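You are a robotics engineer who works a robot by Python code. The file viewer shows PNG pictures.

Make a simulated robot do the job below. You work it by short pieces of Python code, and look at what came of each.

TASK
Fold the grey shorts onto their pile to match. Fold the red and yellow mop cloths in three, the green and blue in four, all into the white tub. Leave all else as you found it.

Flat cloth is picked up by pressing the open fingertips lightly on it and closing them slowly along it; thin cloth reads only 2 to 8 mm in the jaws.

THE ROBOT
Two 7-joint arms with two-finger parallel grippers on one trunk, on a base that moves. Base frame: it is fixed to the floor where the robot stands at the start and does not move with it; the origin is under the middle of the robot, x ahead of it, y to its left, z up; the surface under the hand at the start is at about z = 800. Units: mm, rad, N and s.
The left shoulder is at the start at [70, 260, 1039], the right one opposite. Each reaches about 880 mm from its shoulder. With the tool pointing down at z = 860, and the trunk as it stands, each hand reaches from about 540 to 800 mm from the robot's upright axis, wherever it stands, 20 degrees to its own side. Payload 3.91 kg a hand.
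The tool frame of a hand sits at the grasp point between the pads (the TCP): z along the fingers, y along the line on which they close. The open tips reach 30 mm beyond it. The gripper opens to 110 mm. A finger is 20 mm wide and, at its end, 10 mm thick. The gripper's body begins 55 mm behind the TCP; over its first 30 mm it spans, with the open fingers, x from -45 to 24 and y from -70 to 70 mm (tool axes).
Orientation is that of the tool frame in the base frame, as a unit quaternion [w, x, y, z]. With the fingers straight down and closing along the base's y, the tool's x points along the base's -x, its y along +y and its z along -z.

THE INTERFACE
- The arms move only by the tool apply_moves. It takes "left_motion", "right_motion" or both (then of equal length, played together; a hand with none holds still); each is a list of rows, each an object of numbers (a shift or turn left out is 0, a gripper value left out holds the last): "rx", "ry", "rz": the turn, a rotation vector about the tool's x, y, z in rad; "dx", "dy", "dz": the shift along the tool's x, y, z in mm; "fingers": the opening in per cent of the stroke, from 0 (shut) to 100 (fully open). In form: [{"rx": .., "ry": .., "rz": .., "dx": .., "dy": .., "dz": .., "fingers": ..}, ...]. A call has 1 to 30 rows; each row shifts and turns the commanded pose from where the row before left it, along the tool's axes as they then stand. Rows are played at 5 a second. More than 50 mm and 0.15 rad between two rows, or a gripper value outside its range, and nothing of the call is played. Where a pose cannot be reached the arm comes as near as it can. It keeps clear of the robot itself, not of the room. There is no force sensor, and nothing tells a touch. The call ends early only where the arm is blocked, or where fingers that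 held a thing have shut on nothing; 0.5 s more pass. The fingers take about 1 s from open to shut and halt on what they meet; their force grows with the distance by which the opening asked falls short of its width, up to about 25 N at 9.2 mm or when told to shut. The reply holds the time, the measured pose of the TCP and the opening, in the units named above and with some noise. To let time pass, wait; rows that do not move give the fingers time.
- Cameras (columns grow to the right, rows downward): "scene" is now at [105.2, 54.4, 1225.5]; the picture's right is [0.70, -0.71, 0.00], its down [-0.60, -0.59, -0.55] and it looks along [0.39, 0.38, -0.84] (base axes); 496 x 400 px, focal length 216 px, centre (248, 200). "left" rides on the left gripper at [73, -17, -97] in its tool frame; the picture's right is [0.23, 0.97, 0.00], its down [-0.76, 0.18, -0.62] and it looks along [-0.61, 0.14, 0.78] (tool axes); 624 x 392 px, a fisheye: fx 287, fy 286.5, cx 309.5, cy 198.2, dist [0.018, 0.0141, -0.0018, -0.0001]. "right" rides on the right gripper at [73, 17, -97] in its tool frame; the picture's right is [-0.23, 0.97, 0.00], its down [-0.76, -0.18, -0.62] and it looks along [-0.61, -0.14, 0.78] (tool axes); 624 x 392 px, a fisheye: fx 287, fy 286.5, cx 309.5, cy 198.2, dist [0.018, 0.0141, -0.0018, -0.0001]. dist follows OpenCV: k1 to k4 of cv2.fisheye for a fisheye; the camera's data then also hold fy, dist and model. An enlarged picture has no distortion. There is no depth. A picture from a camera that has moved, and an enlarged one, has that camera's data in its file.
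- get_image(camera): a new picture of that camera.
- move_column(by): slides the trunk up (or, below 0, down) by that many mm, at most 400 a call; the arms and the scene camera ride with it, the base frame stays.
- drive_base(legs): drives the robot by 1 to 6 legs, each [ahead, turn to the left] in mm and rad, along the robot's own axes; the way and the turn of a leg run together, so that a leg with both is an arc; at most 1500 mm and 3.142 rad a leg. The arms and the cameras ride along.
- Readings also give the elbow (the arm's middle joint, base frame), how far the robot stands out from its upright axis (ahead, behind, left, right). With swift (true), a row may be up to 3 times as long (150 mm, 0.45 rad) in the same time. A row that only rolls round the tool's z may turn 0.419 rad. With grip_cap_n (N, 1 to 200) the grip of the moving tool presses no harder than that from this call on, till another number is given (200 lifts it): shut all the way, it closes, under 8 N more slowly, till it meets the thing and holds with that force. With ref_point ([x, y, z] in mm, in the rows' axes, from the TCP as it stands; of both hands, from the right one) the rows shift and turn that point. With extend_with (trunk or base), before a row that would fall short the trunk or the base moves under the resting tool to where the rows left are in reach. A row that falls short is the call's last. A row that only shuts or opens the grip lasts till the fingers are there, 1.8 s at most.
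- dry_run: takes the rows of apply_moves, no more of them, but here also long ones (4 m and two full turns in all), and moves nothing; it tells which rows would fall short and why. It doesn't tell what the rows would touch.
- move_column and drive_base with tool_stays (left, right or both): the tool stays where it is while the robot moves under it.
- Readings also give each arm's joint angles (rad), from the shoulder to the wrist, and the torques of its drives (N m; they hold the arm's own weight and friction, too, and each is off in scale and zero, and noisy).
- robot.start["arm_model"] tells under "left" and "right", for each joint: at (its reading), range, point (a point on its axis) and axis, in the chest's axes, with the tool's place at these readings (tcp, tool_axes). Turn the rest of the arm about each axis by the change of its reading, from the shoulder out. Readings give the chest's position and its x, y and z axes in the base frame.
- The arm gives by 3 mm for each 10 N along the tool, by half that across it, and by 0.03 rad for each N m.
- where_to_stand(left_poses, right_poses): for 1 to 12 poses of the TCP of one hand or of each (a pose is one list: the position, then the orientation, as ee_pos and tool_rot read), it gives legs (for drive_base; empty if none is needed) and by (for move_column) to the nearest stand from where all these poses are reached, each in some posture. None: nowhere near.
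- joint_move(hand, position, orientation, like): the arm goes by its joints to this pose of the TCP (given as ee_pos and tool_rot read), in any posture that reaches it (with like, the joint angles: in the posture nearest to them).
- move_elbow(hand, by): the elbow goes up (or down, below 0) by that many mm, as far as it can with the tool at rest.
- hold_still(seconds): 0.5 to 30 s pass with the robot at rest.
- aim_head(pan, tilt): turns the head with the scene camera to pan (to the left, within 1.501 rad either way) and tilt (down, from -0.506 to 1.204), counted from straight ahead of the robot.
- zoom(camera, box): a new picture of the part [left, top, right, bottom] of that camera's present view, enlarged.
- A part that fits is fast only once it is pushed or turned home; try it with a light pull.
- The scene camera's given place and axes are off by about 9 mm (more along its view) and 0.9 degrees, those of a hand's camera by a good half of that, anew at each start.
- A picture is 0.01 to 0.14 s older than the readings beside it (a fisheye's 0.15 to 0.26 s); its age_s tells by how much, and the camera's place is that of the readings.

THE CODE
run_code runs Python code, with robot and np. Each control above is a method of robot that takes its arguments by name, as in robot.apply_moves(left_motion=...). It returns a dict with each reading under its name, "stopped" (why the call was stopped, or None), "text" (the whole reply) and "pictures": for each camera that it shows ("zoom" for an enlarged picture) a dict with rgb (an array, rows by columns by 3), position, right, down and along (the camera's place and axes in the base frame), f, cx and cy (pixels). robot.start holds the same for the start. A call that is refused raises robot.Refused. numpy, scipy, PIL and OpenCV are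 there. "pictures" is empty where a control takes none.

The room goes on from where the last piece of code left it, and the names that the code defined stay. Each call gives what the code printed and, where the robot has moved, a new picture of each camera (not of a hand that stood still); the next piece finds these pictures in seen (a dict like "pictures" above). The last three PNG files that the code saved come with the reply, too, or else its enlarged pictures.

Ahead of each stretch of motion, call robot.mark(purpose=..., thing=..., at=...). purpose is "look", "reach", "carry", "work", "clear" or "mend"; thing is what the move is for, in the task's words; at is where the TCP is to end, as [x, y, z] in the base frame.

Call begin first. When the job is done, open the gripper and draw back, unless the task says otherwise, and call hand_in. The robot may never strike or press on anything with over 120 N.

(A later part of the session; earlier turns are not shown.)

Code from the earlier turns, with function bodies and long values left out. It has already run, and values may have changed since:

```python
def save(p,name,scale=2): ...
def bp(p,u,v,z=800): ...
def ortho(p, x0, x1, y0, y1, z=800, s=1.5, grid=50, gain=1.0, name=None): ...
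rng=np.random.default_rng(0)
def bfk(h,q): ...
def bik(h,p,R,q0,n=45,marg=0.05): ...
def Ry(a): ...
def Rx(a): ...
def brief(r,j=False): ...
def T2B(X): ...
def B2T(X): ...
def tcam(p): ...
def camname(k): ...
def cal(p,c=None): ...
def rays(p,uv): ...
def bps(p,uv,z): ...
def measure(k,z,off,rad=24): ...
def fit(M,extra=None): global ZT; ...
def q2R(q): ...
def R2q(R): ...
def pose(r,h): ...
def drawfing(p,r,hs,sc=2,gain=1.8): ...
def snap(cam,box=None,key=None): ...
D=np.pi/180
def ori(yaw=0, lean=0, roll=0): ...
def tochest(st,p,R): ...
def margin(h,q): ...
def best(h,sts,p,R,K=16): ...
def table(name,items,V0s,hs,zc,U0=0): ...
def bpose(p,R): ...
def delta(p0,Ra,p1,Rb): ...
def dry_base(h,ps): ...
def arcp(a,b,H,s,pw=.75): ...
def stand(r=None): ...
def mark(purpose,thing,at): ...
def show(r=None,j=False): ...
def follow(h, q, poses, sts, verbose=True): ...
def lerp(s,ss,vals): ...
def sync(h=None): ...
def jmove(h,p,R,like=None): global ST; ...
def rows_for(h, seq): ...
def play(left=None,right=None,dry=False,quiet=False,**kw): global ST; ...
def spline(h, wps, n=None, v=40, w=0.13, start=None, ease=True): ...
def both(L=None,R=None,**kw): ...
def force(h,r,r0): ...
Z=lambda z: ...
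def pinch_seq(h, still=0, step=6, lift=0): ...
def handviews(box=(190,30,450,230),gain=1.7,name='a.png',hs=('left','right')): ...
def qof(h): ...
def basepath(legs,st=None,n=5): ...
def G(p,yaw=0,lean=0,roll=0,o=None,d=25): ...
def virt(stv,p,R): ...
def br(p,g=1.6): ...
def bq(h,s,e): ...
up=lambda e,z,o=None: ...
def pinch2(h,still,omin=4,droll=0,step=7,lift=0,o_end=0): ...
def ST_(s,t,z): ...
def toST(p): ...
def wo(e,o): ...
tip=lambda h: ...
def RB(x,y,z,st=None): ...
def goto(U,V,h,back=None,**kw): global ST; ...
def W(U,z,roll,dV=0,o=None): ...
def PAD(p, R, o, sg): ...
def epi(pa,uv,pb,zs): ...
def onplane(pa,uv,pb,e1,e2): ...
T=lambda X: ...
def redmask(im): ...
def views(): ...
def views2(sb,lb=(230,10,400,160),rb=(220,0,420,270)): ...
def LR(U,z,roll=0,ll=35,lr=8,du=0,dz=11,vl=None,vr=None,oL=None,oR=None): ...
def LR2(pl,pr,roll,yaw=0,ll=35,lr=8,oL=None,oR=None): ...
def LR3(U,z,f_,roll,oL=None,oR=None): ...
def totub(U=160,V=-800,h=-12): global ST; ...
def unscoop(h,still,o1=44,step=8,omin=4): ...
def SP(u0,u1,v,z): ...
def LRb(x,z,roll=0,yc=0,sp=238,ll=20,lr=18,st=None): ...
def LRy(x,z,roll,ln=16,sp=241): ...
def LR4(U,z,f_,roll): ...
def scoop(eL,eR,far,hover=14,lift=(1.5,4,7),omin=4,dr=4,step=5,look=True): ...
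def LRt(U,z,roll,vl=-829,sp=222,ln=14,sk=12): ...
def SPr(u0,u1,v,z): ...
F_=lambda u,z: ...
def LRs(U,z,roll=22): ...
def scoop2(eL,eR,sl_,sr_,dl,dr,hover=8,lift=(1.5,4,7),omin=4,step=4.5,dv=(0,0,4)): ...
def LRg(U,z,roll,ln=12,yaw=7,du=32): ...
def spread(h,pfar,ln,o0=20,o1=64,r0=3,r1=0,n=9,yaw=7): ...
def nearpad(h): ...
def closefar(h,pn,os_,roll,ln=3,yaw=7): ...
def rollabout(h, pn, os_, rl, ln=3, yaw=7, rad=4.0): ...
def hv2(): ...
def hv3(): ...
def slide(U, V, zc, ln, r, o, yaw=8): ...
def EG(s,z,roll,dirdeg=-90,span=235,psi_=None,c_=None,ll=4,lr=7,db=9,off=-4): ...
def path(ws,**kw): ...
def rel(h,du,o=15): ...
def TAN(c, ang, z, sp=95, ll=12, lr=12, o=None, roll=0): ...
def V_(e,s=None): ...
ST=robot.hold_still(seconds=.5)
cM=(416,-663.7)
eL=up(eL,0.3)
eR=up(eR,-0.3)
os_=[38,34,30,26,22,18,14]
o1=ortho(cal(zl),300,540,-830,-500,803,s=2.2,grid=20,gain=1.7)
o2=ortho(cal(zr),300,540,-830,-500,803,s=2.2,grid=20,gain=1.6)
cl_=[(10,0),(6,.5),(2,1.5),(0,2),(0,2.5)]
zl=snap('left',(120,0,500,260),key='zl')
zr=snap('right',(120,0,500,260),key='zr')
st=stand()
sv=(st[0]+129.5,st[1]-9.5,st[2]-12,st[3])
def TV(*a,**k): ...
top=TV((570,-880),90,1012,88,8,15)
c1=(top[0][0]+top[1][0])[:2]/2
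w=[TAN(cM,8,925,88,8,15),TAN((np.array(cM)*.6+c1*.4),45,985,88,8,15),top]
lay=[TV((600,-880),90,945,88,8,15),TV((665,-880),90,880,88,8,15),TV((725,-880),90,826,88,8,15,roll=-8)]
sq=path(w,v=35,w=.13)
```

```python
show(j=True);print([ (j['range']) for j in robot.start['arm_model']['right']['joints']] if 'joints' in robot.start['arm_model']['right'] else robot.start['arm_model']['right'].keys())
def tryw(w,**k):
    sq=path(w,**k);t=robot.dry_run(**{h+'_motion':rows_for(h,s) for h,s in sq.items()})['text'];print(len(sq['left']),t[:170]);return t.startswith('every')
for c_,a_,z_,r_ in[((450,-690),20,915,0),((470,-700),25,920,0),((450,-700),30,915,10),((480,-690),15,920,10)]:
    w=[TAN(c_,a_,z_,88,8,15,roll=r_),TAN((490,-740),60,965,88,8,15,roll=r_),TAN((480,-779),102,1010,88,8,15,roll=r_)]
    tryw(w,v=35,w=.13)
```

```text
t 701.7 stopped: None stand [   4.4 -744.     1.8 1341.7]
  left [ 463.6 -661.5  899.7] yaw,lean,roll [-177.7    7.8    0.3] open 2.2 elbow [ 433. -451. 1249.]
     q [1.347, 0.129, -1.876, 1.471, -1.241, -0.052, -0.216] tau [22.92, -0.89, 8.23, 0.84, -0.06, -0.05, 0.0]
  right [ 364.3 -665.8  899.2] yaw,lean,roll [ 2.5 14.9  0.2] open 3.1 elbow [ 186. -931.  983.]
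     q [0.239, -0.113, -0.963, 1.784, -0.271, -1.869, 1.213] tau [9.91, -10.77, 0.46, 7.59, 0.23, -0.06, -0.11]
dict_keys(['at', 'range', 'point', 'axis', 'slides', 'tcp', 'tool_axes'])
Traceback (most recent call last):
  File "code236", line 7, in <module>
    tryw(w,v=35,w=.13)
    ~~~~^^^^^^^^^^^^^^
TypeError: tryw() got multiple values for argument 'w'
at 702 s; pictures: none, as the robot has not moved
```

```python
print(robot.start['arm_model']['right']['range'])
def tryw(ws,**k):
    sq=path(ws,**k);t=robot.dry_run(**{h+'_motion':rows_for(h,s) for h,s in sq.items()})['text'];print(len(sq['left']),t[:170]);return t.startswith('every')
for c_,a_,z_,r_ in[((450,-690),20,915,0),((470,-700),25,920,0),((450,-700),30,915,10),((480,-690),15,920,10)]:
    w=[TAN(c_,a_,z_,88,8,15,roll=r_),TAN((490,-740),60,965,88,8,15,roll=r_),TAN((480,-779),102,1010,88,8,15,roll=r_)]
    tryw(w,v=35,w=.13)
```

```text
[[-1.15192, 2.96706], [-0.40143, 2.56563], [-2.56563, 2.56563], [0.03491, 2.51327], [-1.46608, 1.46608], [-2.00713, 2.00713], [-3.00197, 3.00197]]
16 left hand would fall short: row 16 (row 16: the arm would meet the other arm; short by 3.0 mm and 0.017 rad; another posture of the arm reaches the last pose; with extend
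16 left hand would fall short: row 16 (row 16: the arm would meet the other arm; short by 4.0 mm and 0.035 rad; another posture of the arm reaches the last pose; with extend
17 left hand would fall short: row 16, 17 (row 16: the arm would meet the other arm; short by 3.0 mm and 0.035 rad; another posture of the arm reaches the last pose; with ex
17 left hand would fall short: row 13, 14, 16 (row 13: the arm would meet the other arm; short by 5.0 mm and 0.052 rad; another posture of the arm reaches the last pose; wit
at 702 s; pictures: scene
```

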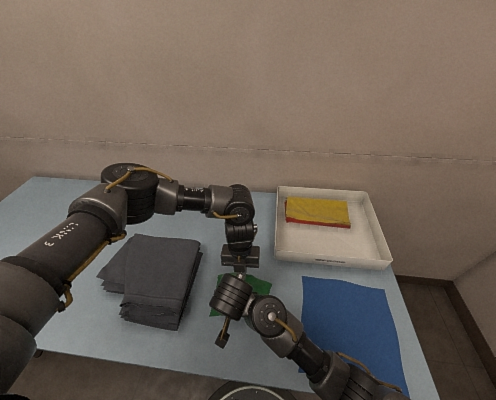

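```python
for ll,lr in((12,15),(14,17),(16,18)):
    top=TV((580,-880),90,1008,88,ll,lr)
    w=[TAN((450,-690),20,918,88,8,15),TAN((478,-735),60,970,88,(8+ll)/2+1,lr),top]
    lay=[TV((600,-880),90,945,88,ll,lr),TV((665,-880),90,880,88,ll,lr),TV((725,-880),90,826,88,ll,lr,roll=-6)]
    if tryw(w+lay,v=38,w=.135):break
print(ll,lr)
```

```text
23 left hand would fall short: row 14, 15 (row 14: the arm would meet the other arm; short by 7.0 mm and 0.07 rad; another posture of the arm reaches the last pose; with ext
23 left hand would fall short: row 14, 15 (row 14: the arm would meet the other arm; short by 5.0 mm and 0.052 rad; another posture of the arm reaches the last pose; with ex
23 left hand would fall short: row 14, 15 (row 14: the arm would meet the other arm; short by 6.0 mm and 0.07 rad; another posture of the arm reaches the last pose; with ext
16 18
at 702 s; pictures: scene
```

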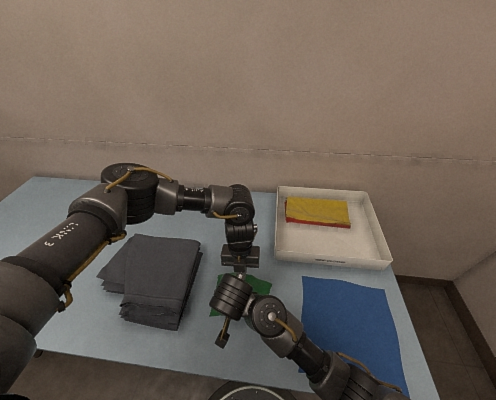

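```python
ll,lr=10,15
for a_,z_,U_ in((80,1005,580),(72,1005,580),(80,1005,600)):
    top=TV((U_,-880),a_,z_,88,ll,lr)
    w=[TAN((450,-690),20,918,88,8,15),TAN((478,-735),55,970,88,9,lr),top]
    lay=[TV((615,-880),88,950,88,ll,lr),TV((665,-880),90,880,88,ll,lr),TV((725,-880),90,826,88,ll,lr,roll=-6)]
    if tryw(w+lay,v=38,w=.135):break
print(a_,z_,U_)
```

```text
21 left hand would fall short: row 14 (row 14: the arm would meet the other arm; short by 7.0 mm and 0.052 rad; another posture of the arm reaches the last pose; with extend
20 right hand would fall short: row 4, 5, 6, 7, 8, 9, 10, 11, 12, 13, 14, 19, 20 (row 4: the arm would meet the robot's body; short by 23.0 mm and 0.122 rad; another posture
21 right hand would fall short: row 4, 5, 6, 7, 8, 9, 10, 11, 12, 13, 14 (row 4: the arm would meet the robot's body; short by 23.0 mm and 0.122 rad; another posture of the 
80 1005 600
at 702 s; pictures: scene
```

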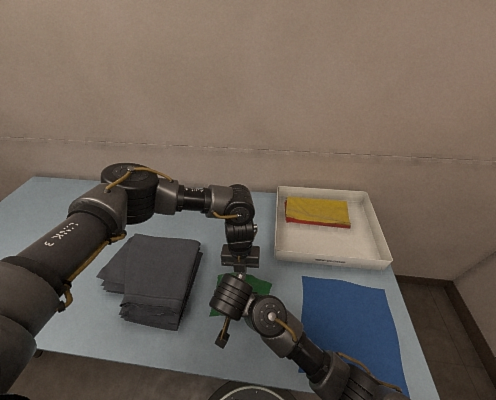

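```python
w=[TAN((450,-692),20,916,88,8,15),TAN((488,-742),62,968,88,9,15)]
mark('carry','green mop cloth',[725,-880,856])
if tryw(w,v=35,w=.13):
    play(**path(w,v=35,w=.13),quiet=True);show(j=True)
    zl=snap('left',(150,0,470,260),key='zl');zr=snap('right',(150,0,470,260),key='zr');save(np.concatenate([br(zl,1.9),br(zr,1.8)],1),'a.png',1.2)
    z=snap('scene',(180,170,340,330));save(br(z,1.5),'c.png',1.5)
```

```text
11 right hand would fall short: row 5, 6, 7, 8, 9, 10, 11 (row 5: the arm would meet the robot's body; short by 20.0 mm and 0.105 rad; another posture of the arm reaches the
at 702 s; pictures: scene
```

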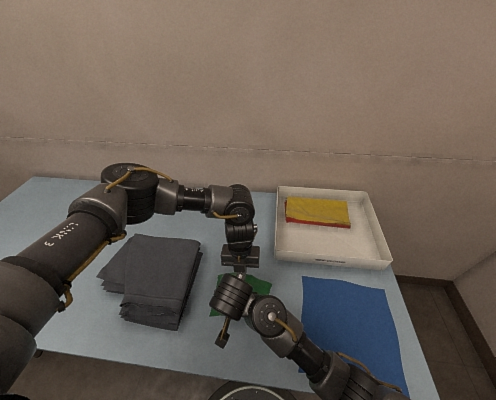

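```python
for c_,a_,z_ in[((435,-715),20,915),((425,-720),30,915),((440,-730),25,925)]:
    w=[TAN(c_,a_,z_,88,8,15),TAN((465,-775),60,968,88,9,15)]
    top=TV((580,-880),88,1005,88,10,15)
    lay=[TV((610,-880),90,945,88,10,15),TV((665,-880),90,880,88,10,15),TV((725,-880),90,826,88,10,15,roll=-6)]
    tryw(w,v=35,w=.13);tryw(w+[top],v=35,w=.13);tryw(w+[top]+lay,v=35,w=.13)
```

```text
10 right hand would fall short: row 4, 5, 6, 7, 8, 9, 10 (row 4: the arm would meet the robot's body; short by 5.0 mm and 0.017 rad; another posture of the arm reaches the l
16 right hand would fall short: row 4, 5, 6, 7, 8, 9, 10, 11, 12, 13, 14, 15 (row 4: the arm would meet the robot's body; short by 5.0 mm and 0.017 rad; another posture of t
23 right hand would fall short: row 4, 5, 6, 7, 8, 9, 10, 11, 12, 13, 14, 15 (row 4: the arm would meet the robot's body; short by 6.0 mm and 0.035 rad; another posture of t
10 right hand would fall short: row 5, 6, 7, 8, 9, 10 (row 5: the arm would meet the robot's body; short by 19.0 mm and 0.105 rad; another posture of the arm reaches the las
16 right hand would fall short: row 5, 6, 7, 8, 9, 10, 11, 12, 13, 14, 15 (row 5: the arm would meet the robot's body; short by 20.0 mm and 0.105 rad; another posture of the
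23 right hand would fall short: row 5, 6, 7, 8, 9, 10, 11, 12, 13, 14, 15 (row 5: the arm would meet the robot's body; short by 23.0 mm and 0.122 rad; another posture of the
10 right hand would fall short: row 4, 5, 6, 7, 8, 9, 10 (row 4: the arm would meet the robot's body; short by 6.0 mm and 0.035 rad; another posture of the arm reaches the l
16 right hand would fall short: row 4, 5, 6, 7, 8, 9, 10, 11, 12, 13, 14, 15 (row 4: the arm would meet the robot's body; short by 6.0 mm and 0.035 rad; another posture of t
23 right hand would fall short: row 4, 5, 6, 7, 8, 9, 10, 11, 12, 13, 14, 15 (row 4: the arm would meet the robot's body; short by 8.0 mm and 0.035 rad; another posture of t
at 702 s; pictures: scene
```

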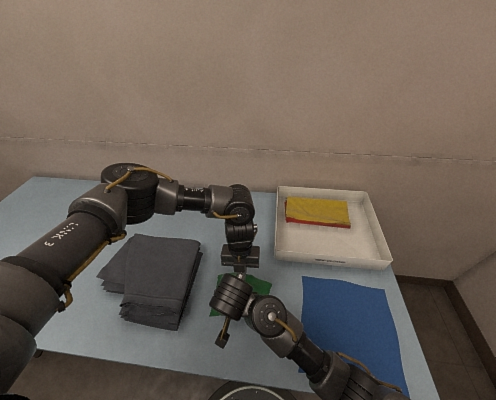

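```python
ST=robot.move_elbow(hand='right',by=140);print(ST['text'][-300:]);show(j=True)
top=TV((580,-880),90,1005,88,10,15)
w=[TAN((430,-680),12,920,88,8,15),TAN((462,-735),55,975,88,9,15),top]
lay=[TV((610,-880),90,945,88,10,15),TV((665,-880),90,880,88,10,15),TV((725,-880),90,826,88,10,15,roll=-6)]
tryw(w,v=35,w=.13);tryw(w+lay,v=35,w=.13)
```

```text
n: row 1
trunk travel left (down, up): [-852.0, 88.0]
robot x, y, heading: [209.2, -714.0, 0.314]
stands out: [580.0, 280.0, 350.0, 320.0]
chest position: [213.7, -712.6, 1341.5]
chest axes: [[0.9504, 0.3111, -0.0004], [-0.3111, 0.9504, -0.0003], [0.0003, 0.0004, 1.0]]
head pan, tilt: [0.099, 0.799]
t 703.7 stopped: None stand [   4.7 -743.9    1.8 1341.5]
  left [ 463.8 -661.5  899.3] yaw,lean,roll [-177.7    7.8    0.3] open 2.2 elbow [ 432. -452. 1249.]
     q [1.347, 0.129, -1.876, 1.47, -1.241, -0.052, -0.216] tau [23.2, -0.66, 8.11, 1.02, -0.01, -0.07, 0.05]
  right [ 364.8 -666.1  898.7] yaw,lean,roll [ 2.5 14.9  0.1] open 3.1 elbow [ 302. -936. 1039.]
     q [0.642, -0.077, -1.684, 1.695, 1.222, -1.984, 0.49] tau [12.89, -9.24, 4.23, 5.81, 0.03, -0.08, -0.11]
17 right hand would fall short: row 5, 6, 7, 8, 9, 10, 11, 12, 13, 14, 15, 16 (row 5: joint 6 at its end (1 is at the shoulder); short by 20.0 mm and 0.122 rad; another post
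24 right hand would fall short: row 4, 5, 6, 7, 8, 9, 10, 11, 12, 13, 14, 15, 16, 24 (row 4: joint 6 at its end (1 is at the shoulder); short by 3.0 mm and 0.017 rad; anothe
at 704 s; pictures: scene
```

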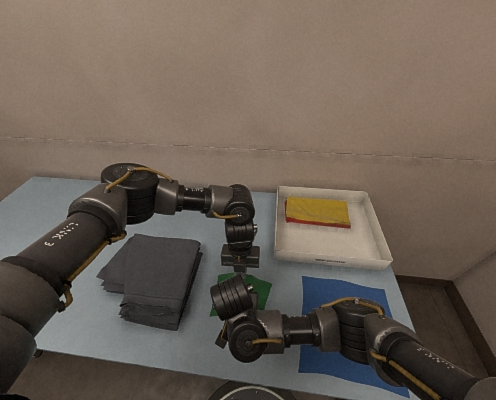

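```python
def dr(ws,**k):
    sq=path(ws,**k)
    if len(sq['left'])>30:return 'long'
    return robot.dry_run(**{h+'_motion':rows_for(h,s) for h,s in sq.items()})['text']
import itertools
for z1,r1,c1,lr in itertools.product((868,),(0,15),((430,-700),(470,-720)),(15,22)):
    w=[TAN(c1,30,z1,88,9,lr,roll=r1),TAN((470,-765),70,z1+10,88,10,lr,roll=r1),TAN((470,-779),102,922,88,10,lr,roll=r1*.6)]
    print(z1,r1,c1,lr,dr(w,v=35,w=.13)[:150])
```

```text
868 0 (430, -700) 15 right hand would fall short: row 6, 7, 8, 9, 10, 11, 12, 13, 14, 15, 16 (row 6: the arm would meet the robot's body; short by 10.0 mm and 0.052 rad; a
868 0 (430, -700) 22 right hand would fall short: row 14, 15, 16, 17 (row 14: the arm would meet the robot's body; short by 7.0 mm and 0.07 rad; another posture of the arm
868 0 (470, -720) 15 right hand would fall short: row 6, 7, 8, 9, 10, 11, 12, 13, 14, 15 (row 6: the arm would meet the robot's body; short by 7.0 mm and 0.052 rad; anothe
868 0 (470, -720) 22 right hand would fall short: row 14, 15, 16, 17 (row 14: the arm would meet the robot's body; short by 7.0 mm and 0.07 rad; another posture of the arm
868 15 (430, -700) 15 every row is in reach
868 15 (430, -700) 22 right hand would fall short: row 16, 17 (row 16: the arm would meet the robot's body; short by 4.0 mm and 0.035 rad; another posture of the arm reache
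868 15 (470, -720) 15 right hand would fall short: row 17 (row 17: joint 6 at its end (1 is at the shoulder); short by 4.0 mm and 0.035 rad; another posture of the arm reac
868 15 (470, -720) 22 right hand would fall short: row 16, 17 (row 16: the arm would meet the robot's body; short by 4.0 mm and 0.035 rad; another posture of the arm reache
at 704 s; pictures: scene
```

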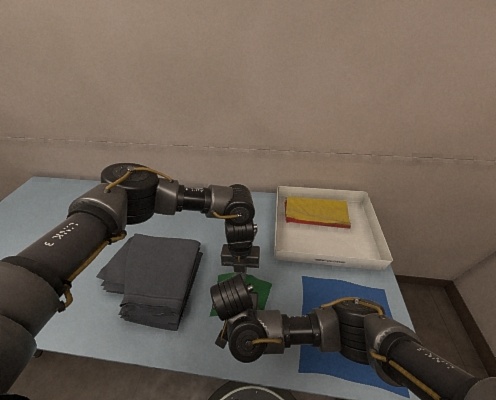

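```python
for z1,r1,c1,a1 in itertools.product((852,868),(20,32),((430,-700),(460,-690)),(25,)):
    w=[TAN(c1,a1,z1,88,9,15,roll=r1),TAN((470,-755),70,z1+5,88,10,15,roll=r1),TAN((470,-775),100,920,88,10,15,roll=r1*.4)]
    t1=dr(w,v=35,w=.135);t2=dr(w+[TAN((480,-775),100,965,88,12,15,roll=0)],v=35,w=.135)
    print(z1,r1,c1,a1,'|',t1[:110],'|',t2[:110])
```

```text
852 20 (430, -700) 25 | every row is in reach | right hand would fall short: row 16, 17, 18 (row 16: the arm would meet the robot's body; short by 13.0 mm and
852 20 (460, -690) 25 | every row is in reach | right hand would fall short: row 16, 17, 18 (row 16: the arm would meet the robot's body; short by 13.0 mm and
852 32 (430, -700) 25 | right hand would fall short: row 6, 16 (row 6: joint 6 at its end (1 is at the shoulder); short by 7.0 mm and  | right hand would fall short: row 6, 15, 19, 20 (row 6: joint 6 at its end (1 is at the shoulder); short by 10.
852 32 (460, -690) 25 | right hand would fall short: row 17 (row 17: the arm would meet the robot's body; short by 7.0 mm and 0.052 ra | right hand would fall short: row 16, 18, 19, 20 (row 16: the arm would meet the robot's body; short by 4.0 mm 
868 20 (430, -700) 25 | every row is in reach | right hand would fall short: row 16, 17, 18 (row 16: the arm would meet the robot's body; short by 12.0 mm and
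868 20 (460, -690) 25 | every row is in reach | right hand would fall short: row 16, 17, 18 (row 16: the arm would meet the robot's body; short by 11.0 mm and
868 32 (430, -700) 25 | right hand would fall short: row 5, 6, 16, 17, 18, 19 (row 5: joint 6 at its end (1 is at the shoulder); short | right hand would fall short: row 5, 6 (row 5: joint 6 at its end (1 is at the shoulder); short by 8.0 mm and 0
868 32 (460, -690) 25 | right hand would fall short: row 6, 16 (row 6: joint 6 at its end (1 is at the shoulder); short by 4.0 mm and  | right hand would fall short: row 6, 15, 19, 20 (row 6: joint 6 at its end (1 is at the shoulder); short by 7.0
at 704 s; pictures: scene
```

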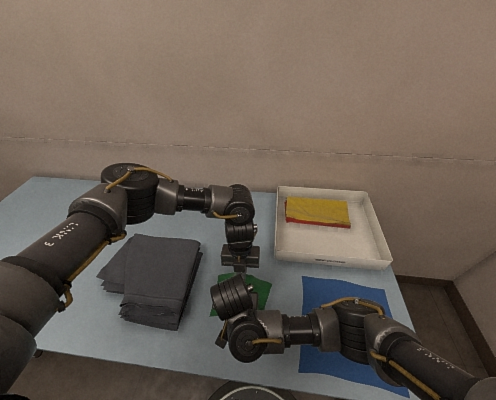

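```python
st=stand()
for d_,dh in((165,-12),(135,-12),(165,-6)):
    hm=(st[2]+dh/2)*D
    sv=(st[0]+d_*np.cos(hm),st[1]+d_*np.sin(hm),st[2]+dh,st[3]+85)
    top=TV((585,-880),90,1003,88,10,15,roll=10)
    w=[TAN((430,-700),25,868,88,9,15,roll=18),TAN((455,-755),68,875,88,10,15,roll=20),top]
    lay=[TV((610,-880),90,945,88,10,15,roll=6),TV((665,-880),90,880,88,10,15,roll=0),TV((725,-880),90,826,88,10,15,roll=-4)]
    print(d_,dh,np.round(top[1][0]),'|',dr(w,v=35,w=.135)[:140],'|',dr(w+lay,v=35,w=.135)[:200])
```

```text
165 -12 [ 443. -830.  947.] | every row is in reach | right hand would fall short: row 19, 21, 22, 23, 24 (row 19: the arm would meet the robot's body; short by 21.0 mm and 0.017 rad; another posture of the arm reaches the last pose; with extend_with the
135 -12 [ 473. -826.  947.] | every row is in reach | left hand would fall short: row 24 (row 24: joint 3 at its end (1 is at the shoulder); short by 5.0 mm and 0.0 rad; another posture of the arm reaches the last pose; with extend_with the robot looks f
165 -6 [ 432. -884.  947.] | right hand would fall short: row 16 (row 16: joint 6 at its end (1 is at the shoulder); short by 7.0 mm and 0.035 rad; another posture of th | left hand would fall short: row 22, 23 (row 22: the arm would meet the robot's body; short by 11.0 mm and 0.017 rad; the last pose is in reach with the trunk moved by -100.0 mm; with extend_with the r
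at 704 s; pictures: scene
```

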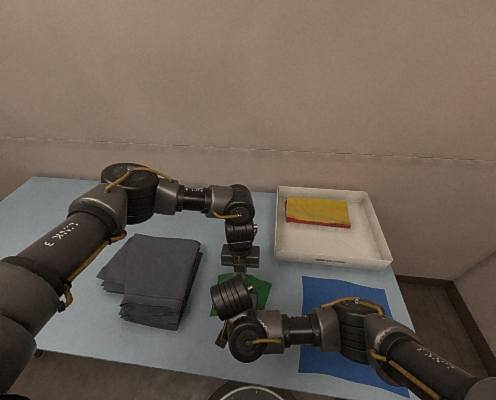

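```python
d_,dh=135,-12;hm=(st[2]+dh/2)*D
ST=robot.move_column(by=85);sync();st=stand();print(np.round(st,1),tip('left'),tip('right'))
sv=(st[0]+d_*np.cos(hm),st[1]+d_*np.sin(hm),st[2]+dh,st[3])
top=TV((585,-880),90,1003,88,10,15,roll=10)
w=[TAN((430,-700),25,953,88,9,15,roll=18),TAN((455,-755),68,960,88,10,15,roll=20),top]
if tryw(w,v=35,w=.135):
    play(**path(w,v=35,w=.135),quiet=True);show(j=True)
    zl=snap('left',(150,0,470,260),key='zl');zr=snap('right',(150,0,470,260),key='zr');save(np.concatenate([br(zl,1.9),br(zr,1.8)],1),'a.png',1.2)
    z=snap('scene',(200,190,360,350));save(br(z,1.5),'c.png',1.5)
```

```text
[   5.1 -744.1    1.8 1426.3] [ 460.31445399 -661.80175722  954.18949036] [ 372.94566054 -665.47118022  953.91281632]
17 every row is in reach
t 710.8 stopped: None stand [   4.3 -744.1    1.8 1427.1]
  left [ 451.2 -728.4 1032.5] yaw,lean,roll [-78.1   9.8  10.4] open 2.2 elbow [ 434. -467. 1337.]
     q [1.347, 0.089, -1.773, 1.787, -1.278, -0.483, 1.813] tau [20.34, -0.83, 7.39, 1.13, -0.36, 0.0, -0.01]
  right [ 471.5 -825.  1033.1] yaw,lean,roll [102.2  14.9 -10.2] open 2.9 elbow [ 186. -936. 1068.]
     q [0.209, -0.141, -0.307, 1.939, 0.407, -2.0, -1.808] tau [12.52, -3.82, -0.48, 7.03, -0.26, 0.3, -0.18]
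at 712 s; pictures: scene, right, left, a.png, c.png
```

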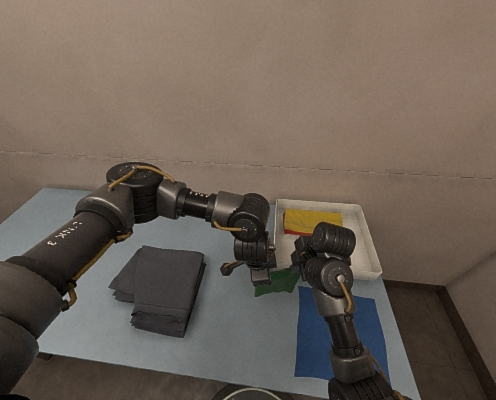

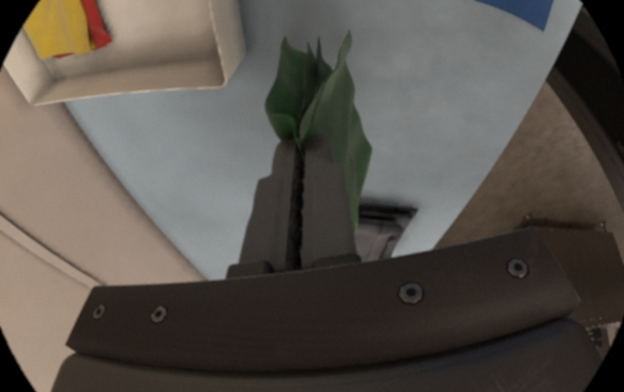

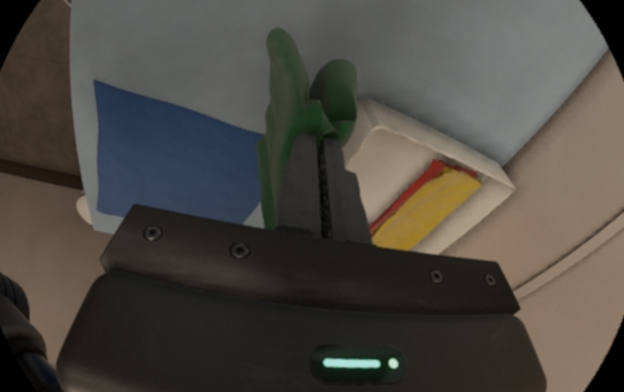

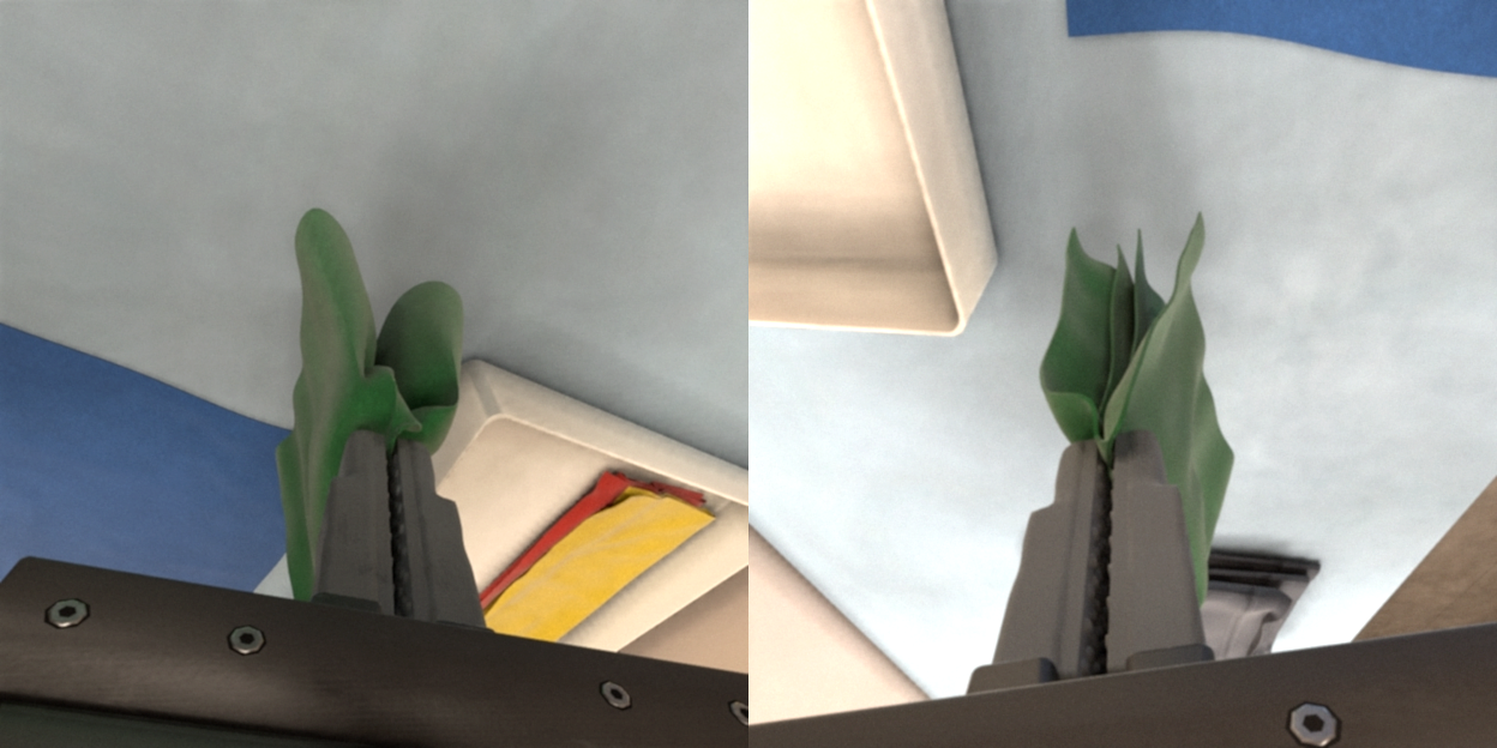

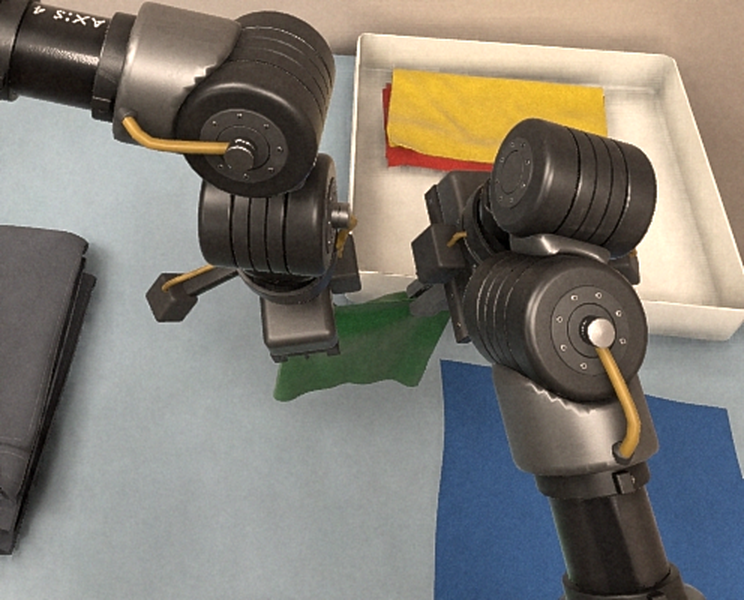

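```python
ST=robot.move_column(by=-58);sync()
ST=robot.drive_base(legs=[[135.,float(-12*D)]]);ST=robot.hold_still(seconds=.5);sync();show(j=True);print(tip('left'),tip('right'))
zl=snap('left',(150,0,470,260),key='zl');zr=snap('right',(150,0,470,260),key='zr');save(np.concatenate([br(zl,1.6),br(zr,1.4)],1),'a.png',1.2)
z=snap('scene',(200,190,360,350));save(br(z,1.4),'c.png',1.5)
lay=[TAN((630,-882),90,915,88,10,15,roll=6),TAN((675,-882),90,862,88,10,15,roll=0),TAN((722,-882),90,826,88,10,15,roll=-6)]
print(dr(lay,v=20,w=.1))
```

```text
t 716.1 stopped: None stand [ 138.7 -754.7  -10.  1368.7]
  left [ 580.1 -830.7  974.3] yaw,lean,roll [-89.9   9.8  10. ] open 2.2 elbow [ 617. -569. 1279.]
     q [1.347, 0.093, -1.77, 1.782, -1.276, -0.478, 1.805] tau [20.5, -1.01, 7.91, 1.44, -0.32, -0.03, -0.01]
  right [ 579.8 -929.   974.4] yaw,lean,roll [90.4 14.6 -9.8] open 2.9 elbow [ 281. -991. 1010.]
     q [0.225, -0.108, -0.36, 1.932, 0.482, -2.007, -1.826] tau [12.55, -4.91, 0.08, 7.46, -0.22, 0.1, -0.12]
[ 585.29811511 -835.79897478  945.18666992] [ 584.70307265 -921.37844595  945.79896373]
right hand would fall short: row 6, 9, 10, 11, 12 (row 6: the arm would meet the robot's body; short by 18.0 mm and 0.017 rad; another posture of the arm reaches the last pose; with extend_with the robot looks for a place from which the rows are in reach)
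at 717 s; pictures: scene, right, left, a.png, c.png
```

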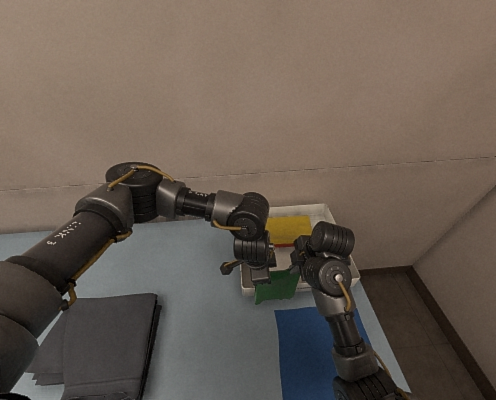

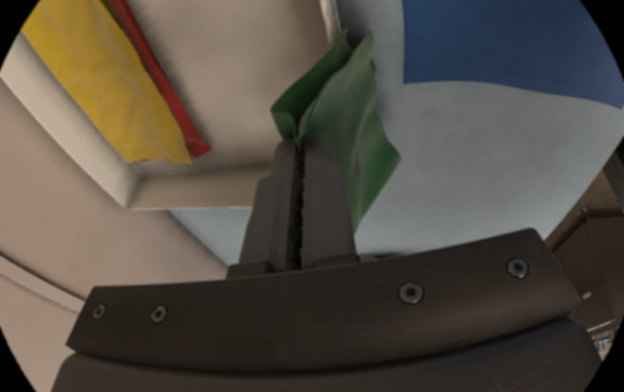

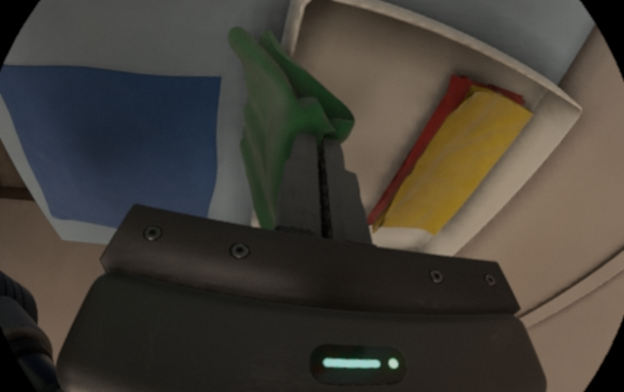

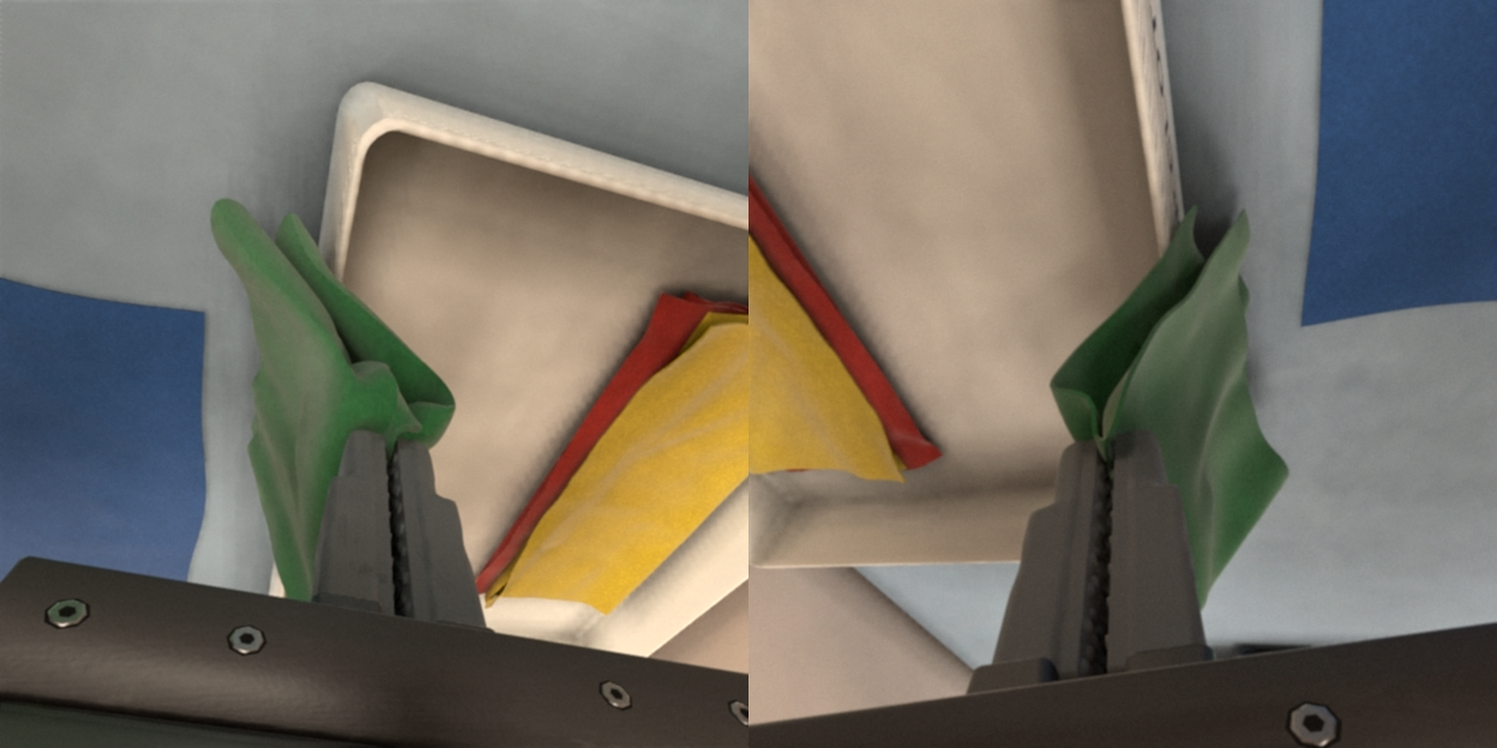

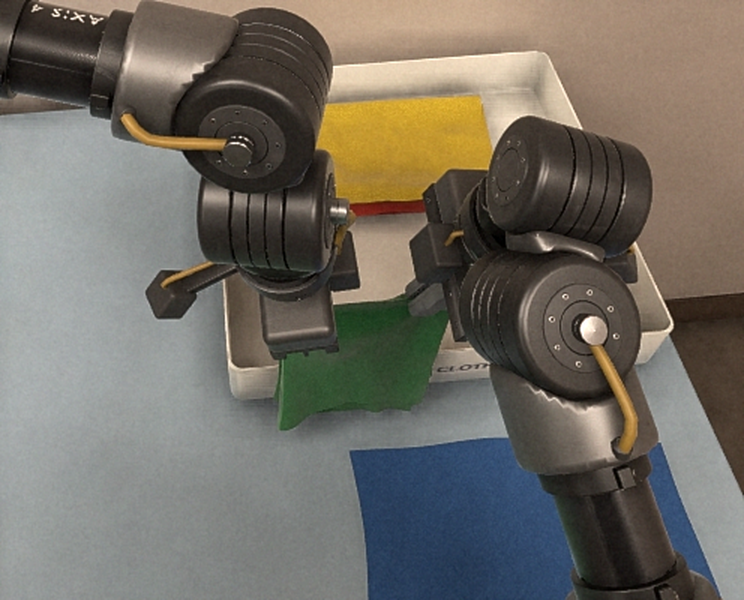

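```python
for r1,r2,r3,V_c,v_ in itertools.product((10,0),(10,0),(0,-6),(-882,-905),(20,)):
    lay=[TAN((630,(V_c-880)/2),90,915,88,10,15,roll=r1),TAN((675,V_c),90,862,88,10,15,roll=r2),TAN((722,V_c),90,826,88,10,15,roll=r3)]
    print(r1,r2,r3,V_c,dr(lay,v=v_,w=.1)[:135])
```

```text
10 10 0 -882 right hand would fall short: row 3, 7, 8, 9, 10, 11, 12 (row 3: the arm would meet the robot's body; short by 9.0 mm and 0.0 rad; anoth
10 10 0 -905 right hand would fall short: row 4, 7, 8, 9, 10, 11 (row 4: the arm would meet the robot's body; short by 9.0 mm and 0.0 rad; another p
10 10 -6 -882 right hand would fall short: row 3, 7, 9, 10, 11, 12 (row 3: the arm would meet the robot's body; short by 17.0 mm and 0.0 rad; another
10 10 -6 -905 right hand would fall short: row 4, 7, 8, 9, 10, 11 (row 4: the arm would meet the robot's body; short by 9.0 mm and 0.0 rad; another p
10 0 0 -882 right hand would fall short: row 3, 8, 9, 10, 11, 12 (row 3: the arm would meet the robot's body; short by 9.0 mm and 0.0 rad; another 
10 0 0 -905 right hand would fall short: row 8, 9, 10, 11, 12 (row 8: the arm would meet the robot's body; short by 14.0 mm and 0.035 rad; another 
10 0 -6 -882 right hand would fall short: row 3, 8, 9, 10, 11, 12 (row 3: the arm would meet the robot's body; short by 17.0 mm and 0.0 rad; another
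10 0 -6 -905 right hand would fall short: row 4, 9, 10, 11, 12 (row 4: the arm would meet the robot's body; short by 8.0 mm and 0.0 rad; another pos
0 10 0 -882 right hand would fall short: row 2, 3, 5, 8, 10, 11, 12 (row 2: the arm would meet the robot's body; short by 16.0 mm and 0.052 rad; an
0 10 0 -905 right hand would fall short: row 2, 3, 6, 10, 12 (row 2: the arm would meet the robot's body; short by 19.0 mm and 0.052 rad; another p
0 10 -6 -882 right hand would fall short: row 2, 3, 5, 8, 11, 12 (row 2: the arm would meet the robot's body; short by 16.0 mm and 0.052 rad; anothe
0 10 -6 -905 right hand would fall short: row 2, 3, 6, 11 (row 2: the arm would meet the robot's body; short by 18.0 mm and 0.052 rad; another postu
0 0 0 -882 right hand would fall short: row 2, 3, 6, 9, 10, 11, 12 (row 2: the arm would meet the robot's body; short by 16.0 mm and 0.052 rad; an
0 0 0 -905 right hand would fall short: row 2, 3, 4, 7, 10, 11, 12 (row 2: the arm would meet the robot's body; short by 18.0 mm and 0.052 rad; an
0 0 -6 -882 right hand would fall short: row 2, 3, 6, 9, 10, 11, 12 (row 2: the arm would meet the robot's body; short by 15.0 mm and 0.035 rad; an
0 0 -6 -905 right hand would fall short: row 2, 3, 4, 7, 11 (row 2: the arm would meet the robot's body; short by 19.0 mm and 0.052 rad; another po
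at 717 s; pictures: scene
```

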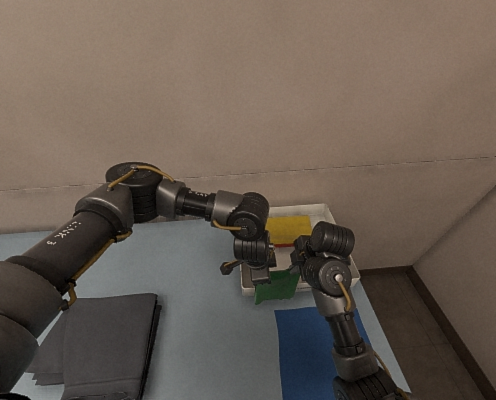

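```python
st=stand()
def sols(h,e,s=None,K=400):
    p,R=tochest(s or stand(),e[0],e[1])
    lo=np.array([-.3,-.4,-2.2,.3,-1.45,-2,-2.9]);hi=np.array([1.6,1.2,.6,2.3,1.45,0,2.9])
    q0=lo+rng.random((K,7))*(hi-lo)
    q,ok=bik(h,np.repeat([p],K,0),np.repeat([R],K,0),q0,n=40,marg=.0)
    return q[ok&(abs(q[:,2])<2.3)]
for U_,z_,r_ in((585,945,10),(630,915,8),(655,885,5),(675,862,3),(700,840,0),(722,826,-4)):
    q=sols('right',TAN((U_,-885),90,z_,88,10,15,roll=r_)[1]);q=q[np.argsort(-q[:,2])]
    print('--',U_,z_,len(q))
    idx=np.unique(np.linspace(0,len(q)-1,12).astype(int))
    print(np.round(q[idx][:,[1,2,4,5,6]],2).tolist())
```

```text
-- 585 945 312
[[-0.2, -0.2, 0.24, -2.0, -1.76], [-0.2, -0.2, 0.24, -2.0, -1.76], [-0.2, -0.2, 0.24, -2.0, -1.76], [-0.17, -0.24, 0.33, -2.0, -1.79], [-0.11, -0.33, 0.48, -2.01, -1.85], [-0.11, -0.33, 0.48, -2.01, -1.85], [0.45, -1.19, -1.47, -0.51, 0.99], [0.45, -1.22, -1.45, -0.5, 1.0], [0.46, -1.28, -1.4, -0.48, 1.01], [0.48, -1.46, -1.26, -0.43, 1.04], [0.48, -1.73, -1.05, -0.36, 1.1], [0.34, -2.27, -0.6, -0.26, 1.25]]
-- 630 915 301
[[-0.2, -0.21, 0.41, -1.89, -1.89], [-0.2, -0.21, 0.41, -1.89, -1.89], [-0.2, -0.21, 0.41, -1.89, -1.89], [-0.2, -0.21, 0.41, -1.89, -1.89], [-0.17, -0.27, 0.53, -1.9, -1.96], [-0.06, -0.51, 1.05, -1.97, -2.23], [-0.02, -0.6, 1.21, -2.01, -2.31], [0.36, -1.07, -1.45, -0.53, 0.72], [0.38, -1.17, -1.39, -0.48, 0.75], [0.41, -1.38, -1.25, -0.38, 0.82], [0.41, -1.67, -1.05, -0.27, 0.92], [0.3, -2.22, -0.62, -0.11, 1.14]]
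-- 655 885 299
[[-0.2, -0.27, 0.75, -1.83, -2.16], [-0.2, -0.27, 0.75, -1.83, -2.16], [-0.2, -0.27, 0.75, -1.83, -2.16], [-0.2, -0.27, 0.75, -1.83, -2.16], [-0.2, -0.27, 0.75, -1.83, -2.16], [-0.13, -0.5, 1.42, -1.93, -2.62], [0.26, -0.96, -1.45, -0.57, 0.5], [0.28, -1.06, -1.4, -0.51, 0.53], [0.3, -1.15, -1.35, -0.45, 0.57], [0.33, -1.36, -1.23, -0.33, 0.65], [0.33, -1.6, -1.08, -0.21, 0.75], [0.21, -2.29, -0.57, 0.05, 1.1]]
-- 675 862 137
[[0.13, -0.7, -1.47, -0.76, 0.22], [0.17, -0.85, -1.42, -0.64, 0.28], [0.19, -0.96, -1.38, -0.56, 0.33], [0.21, -1.08, -1.33, -0.47, 0.39], [0.23, -1.17, -1.29, -0.4, 0.43], [0.24, -1.32, -1.23, -0.3, 0.49], [0.25, -1.39, -1.19, -0.26, 0.53], [0.25, -1.47, -1.15, -0.21, 0.57], [0.25, -1.65, -1.05, -0.11, 0.66], [0.24, -1.85, -0.92, -0.0, 0.77], [0.23, -1.95, -0.85, 0.04, 0.83], [0.15, -2.29, -0.57, 0.17, 1.05]]
-- 700 840 224
[[-0.2, 0.16, -0.82, -1.57, -0.94], [-0.19, 0.16, -0.85, -1.56, -0.91], [-0.18, 0.15, -0.91, -1.55, -0.85], [-0.13, 0.07, -1.1, -1.44, -0.62], [0.0, -0.43, -1.3, -0.97, -0.19], [0.06, -0.87, -1.3, -0.58, 0.04], [0.08, -1.09, -1.27, -0.39, 0.15], [0.09, -1.22, -1.24, -0.28, 0.23], [0.11, -1.49, -1.15, -0.08, 0.39], [0.11, -1.64, -1.08, 0.02, 0.48], [0.11, -1.8, -0.99, 0.12, 0.59], [0.06, -2.29, -0.62, 0.35, 0.96]]
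-- 722 826 298
[[-0.2, 0.11, -0.43, -1.49, -1.25], [-0.19, 0.1, -0.46, -1.48, -1.21], [-0.19, 0.1, -0.51, -1.47, -1.17], [-0.18, 0.09, -0.56, -1.45, -1.11], [-0.17, 0.08, -0.61, -1.44, -1.07], [-0.15, 0.06, -0.67, -1.41, -1.0], [-0.1, -0.11, -0.87, -1.2, -0.76], [-0.11, -0.29, -0.89, -0.96, -0.72], [-0.11, -0.3, -0.88, -0.95, -0.73], [-0.17, -2.24, -0.89, 0.66, 0.61], [-0.18, -2.24, -0.9, 0.68, 0.59], [-0.11, -2.29, -0.79, 0.64, 0.73]]
at 717 s; pictures: none, as the robot has not moved
```

```python
for V_c,z2,r2 in itertools.product((-885,-905),(945,925),(6,0)):
    lay=[TAN((645,(V_c-879)/2),90,940,88,10,15,roll=10),TAN((722,V_c),90,z2,88,10,15,roll=r2)]
    print(V_c,z2,r2,dr(lay,v=20,w=.1)[:135])
for V_c in(-925,-945):
    lay=[TAN((625,V_c*.7-879*.3),90,925,88,10,15,roll=10),TAN((675,V_c),90,865,88,10,15,roll=4),TAN((722,V_c),90,826,88,10,15,roll=0)]
    print(V_c,dr(lay,v=20,w=.1)[:335])
```

```text
-885 945 6 every row is in reach
-885 945 0 every row is in reach
-885 925 6 right hand would fall short: row 9 (row 9: the arm would meet the robot's body; short by 11.0 mm and 0.017 rad; another posture of the 
-885 925 0 every row is in reach
-905 945 6 every row is in reach
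-905 945 0 every row is in reach
-905 925 6 every row is in reach
-905 925 0 every row is in reach
-925 right hand would fall short: row 9, 11, 12, 13 (row 9: the arm would meet the robot's body; short by 17.0 mm and 0.017 rad; another posture of the arm reaches the last pose; with extend_with the robot looks for a place from which the rows are in reach)
-945 every row is in reach
at 717 s; pictures: scene
```

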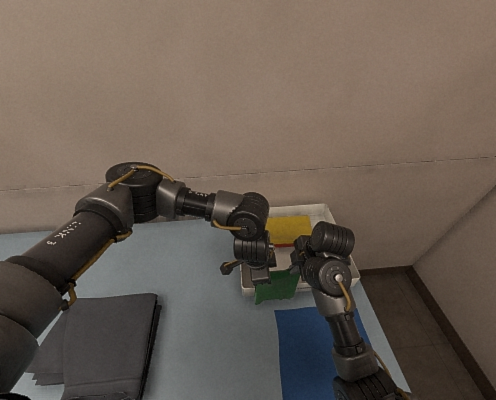

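```python
w=[TAN((641,-884),90,940,88,10,15,roll=10)]
if tryw(w,v=18,w=.1):
    play(**path(w,v=18,w=.1),quiet=True)
    ST=robot.move_column(by=-88);sync();print(tip('left'),tip('right'))
    w=[TAN((716,-890),90,838,88,10,15,roll=0)]
    if tryw(w,v=14,w=.1):play(**path(w,v=14,w=.1),quiet=True)
show(j=True)
zl=snap('left',(150,0,470,260),key='zl');zr=snap('right',(150,0,470,260),key='zr');save(np.concatenate([br(zl,1.6),br(zr,1.4)],1),'a.png',1.2)
z=snap('scene',(200,180,360,340));save(br(z,1.4),'c.png',1.5)
```

```text
5 every row is in reach
[ 640.74546852 -840.91583379  854.21201578] [ 640.75811798 -927.29249886  854.07025148]
8 every row is in reach
t 722.6 stopped: None stand [ 138.2 -754.2  -10.  1281.2]
  left [ 715.6 -841.3  866.2] yaw,lean,roll [-90.2  10.3   0. ] open 2.2 elbow [ 614. -595. 1202.]
     q [1.381, 0.024, -1.819, 1.059, -1.089, 0.017, 1.222] tau [24.3, 0.99, 6.04, -0.14, -0.7, -0.32, 0.07]
  right [ 715.9 -941.1  865.7] yaw,lean,roll [90.2 15.1 -0.1] open 2.9 elbow [ 416. -969. 1005.]
     q [0.632, -0.25, -0.122, 1.176, 0.508, -1.855, -1.991] tau [21.07, -3.04, -1.13, 8.1, -0.11, 0.24, -0.14]
at 723 s; pictures: scene, right, left, a.png, c.png
```

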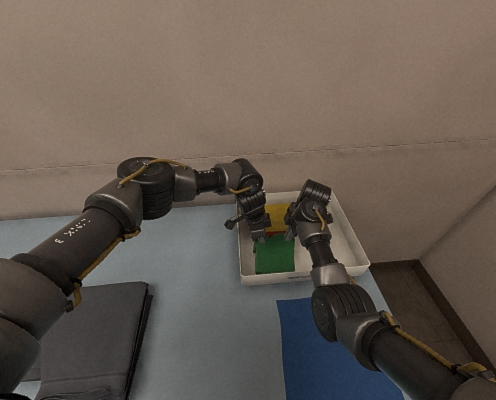

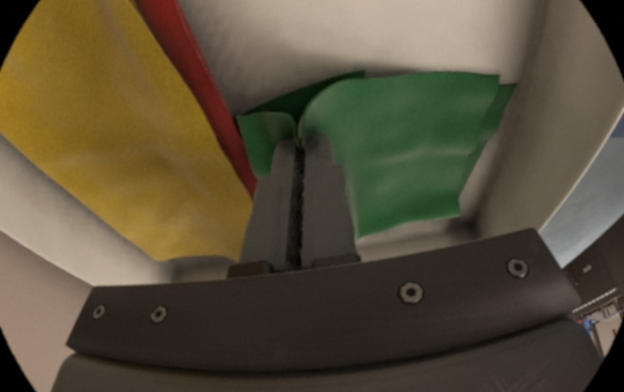

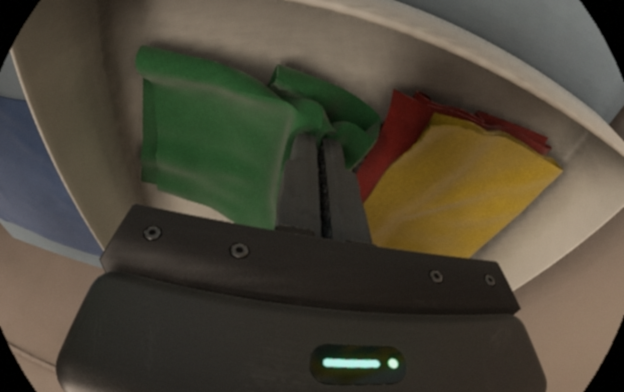

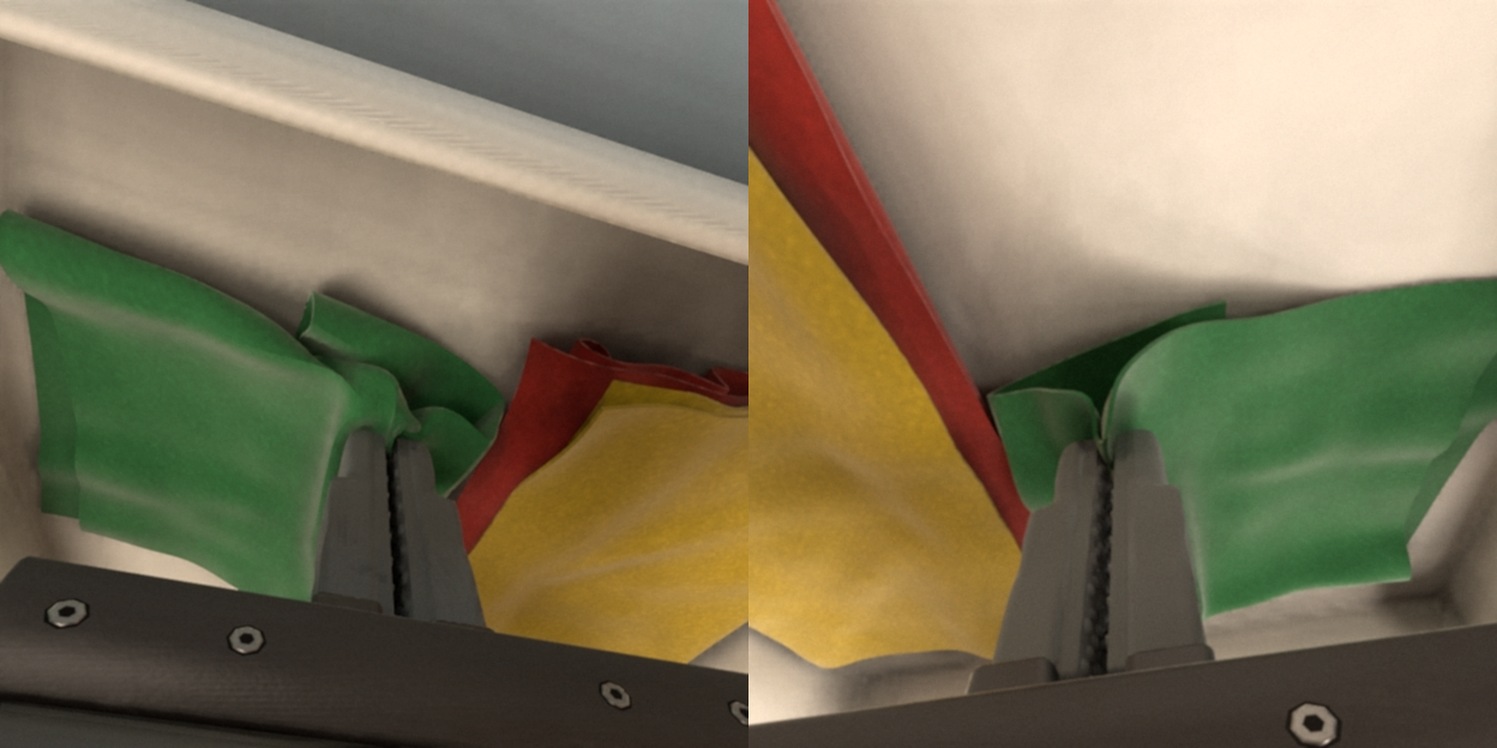

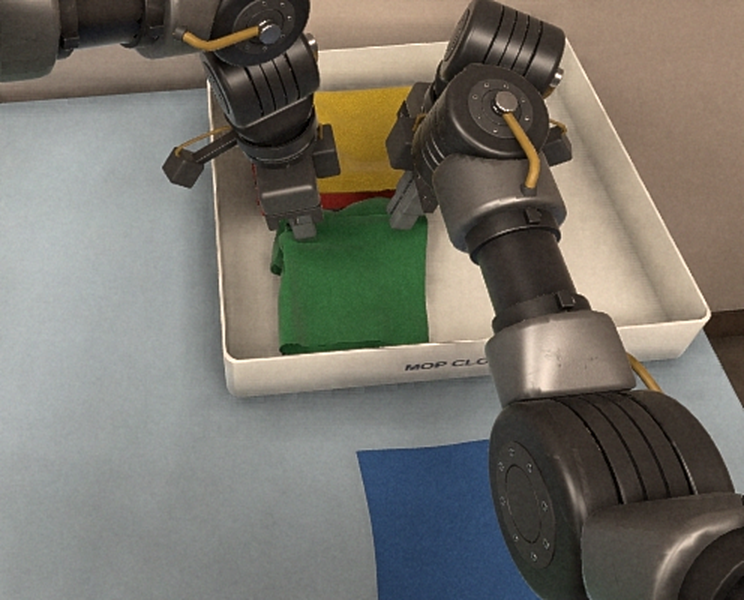

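```python
zl2=snap('left',(110,20,410,230),key='zl');zr2=snap('right',(220,30,540,260),key='zr')
save(br(zl2,1.7),'a.png',1.5);save(br(zr2,1.5),'b.png',1.5)
cl,cr,cs=cal(zl),cal(zr),cal(z)
for nm,c,(u,v),zz in [('L low end',cl,(315,293),808),('L crease',cl,(503,402),812),('L up end',cl,(8,212),812),('R low end',cr,(1225-748.8,302),806),('R crease',cr,(988-748.8,396),810),('red corner',cl,(532,340),808)]:
    print(nm,np.round(bp(c,u/1.2,v/1.2,zz),1))
ortho(cs,570,800,-1000,-770,812,s=3.5,grid=20,gain=1.5,name='o.png');
```

```text
L low end [ 689.3 -811.7  808. ]
L crease [ 752.2 -828.1  812. ]
L up end [ 612.4 -809.8  812. ]
R low end [ 681.3 -954.7  806. ]
R crease [ 750.2 -945.4  810. ]
red corner [ 753.2 -809.   808. ]
at 723 s; pictures: a.png, b.png, o.png
```

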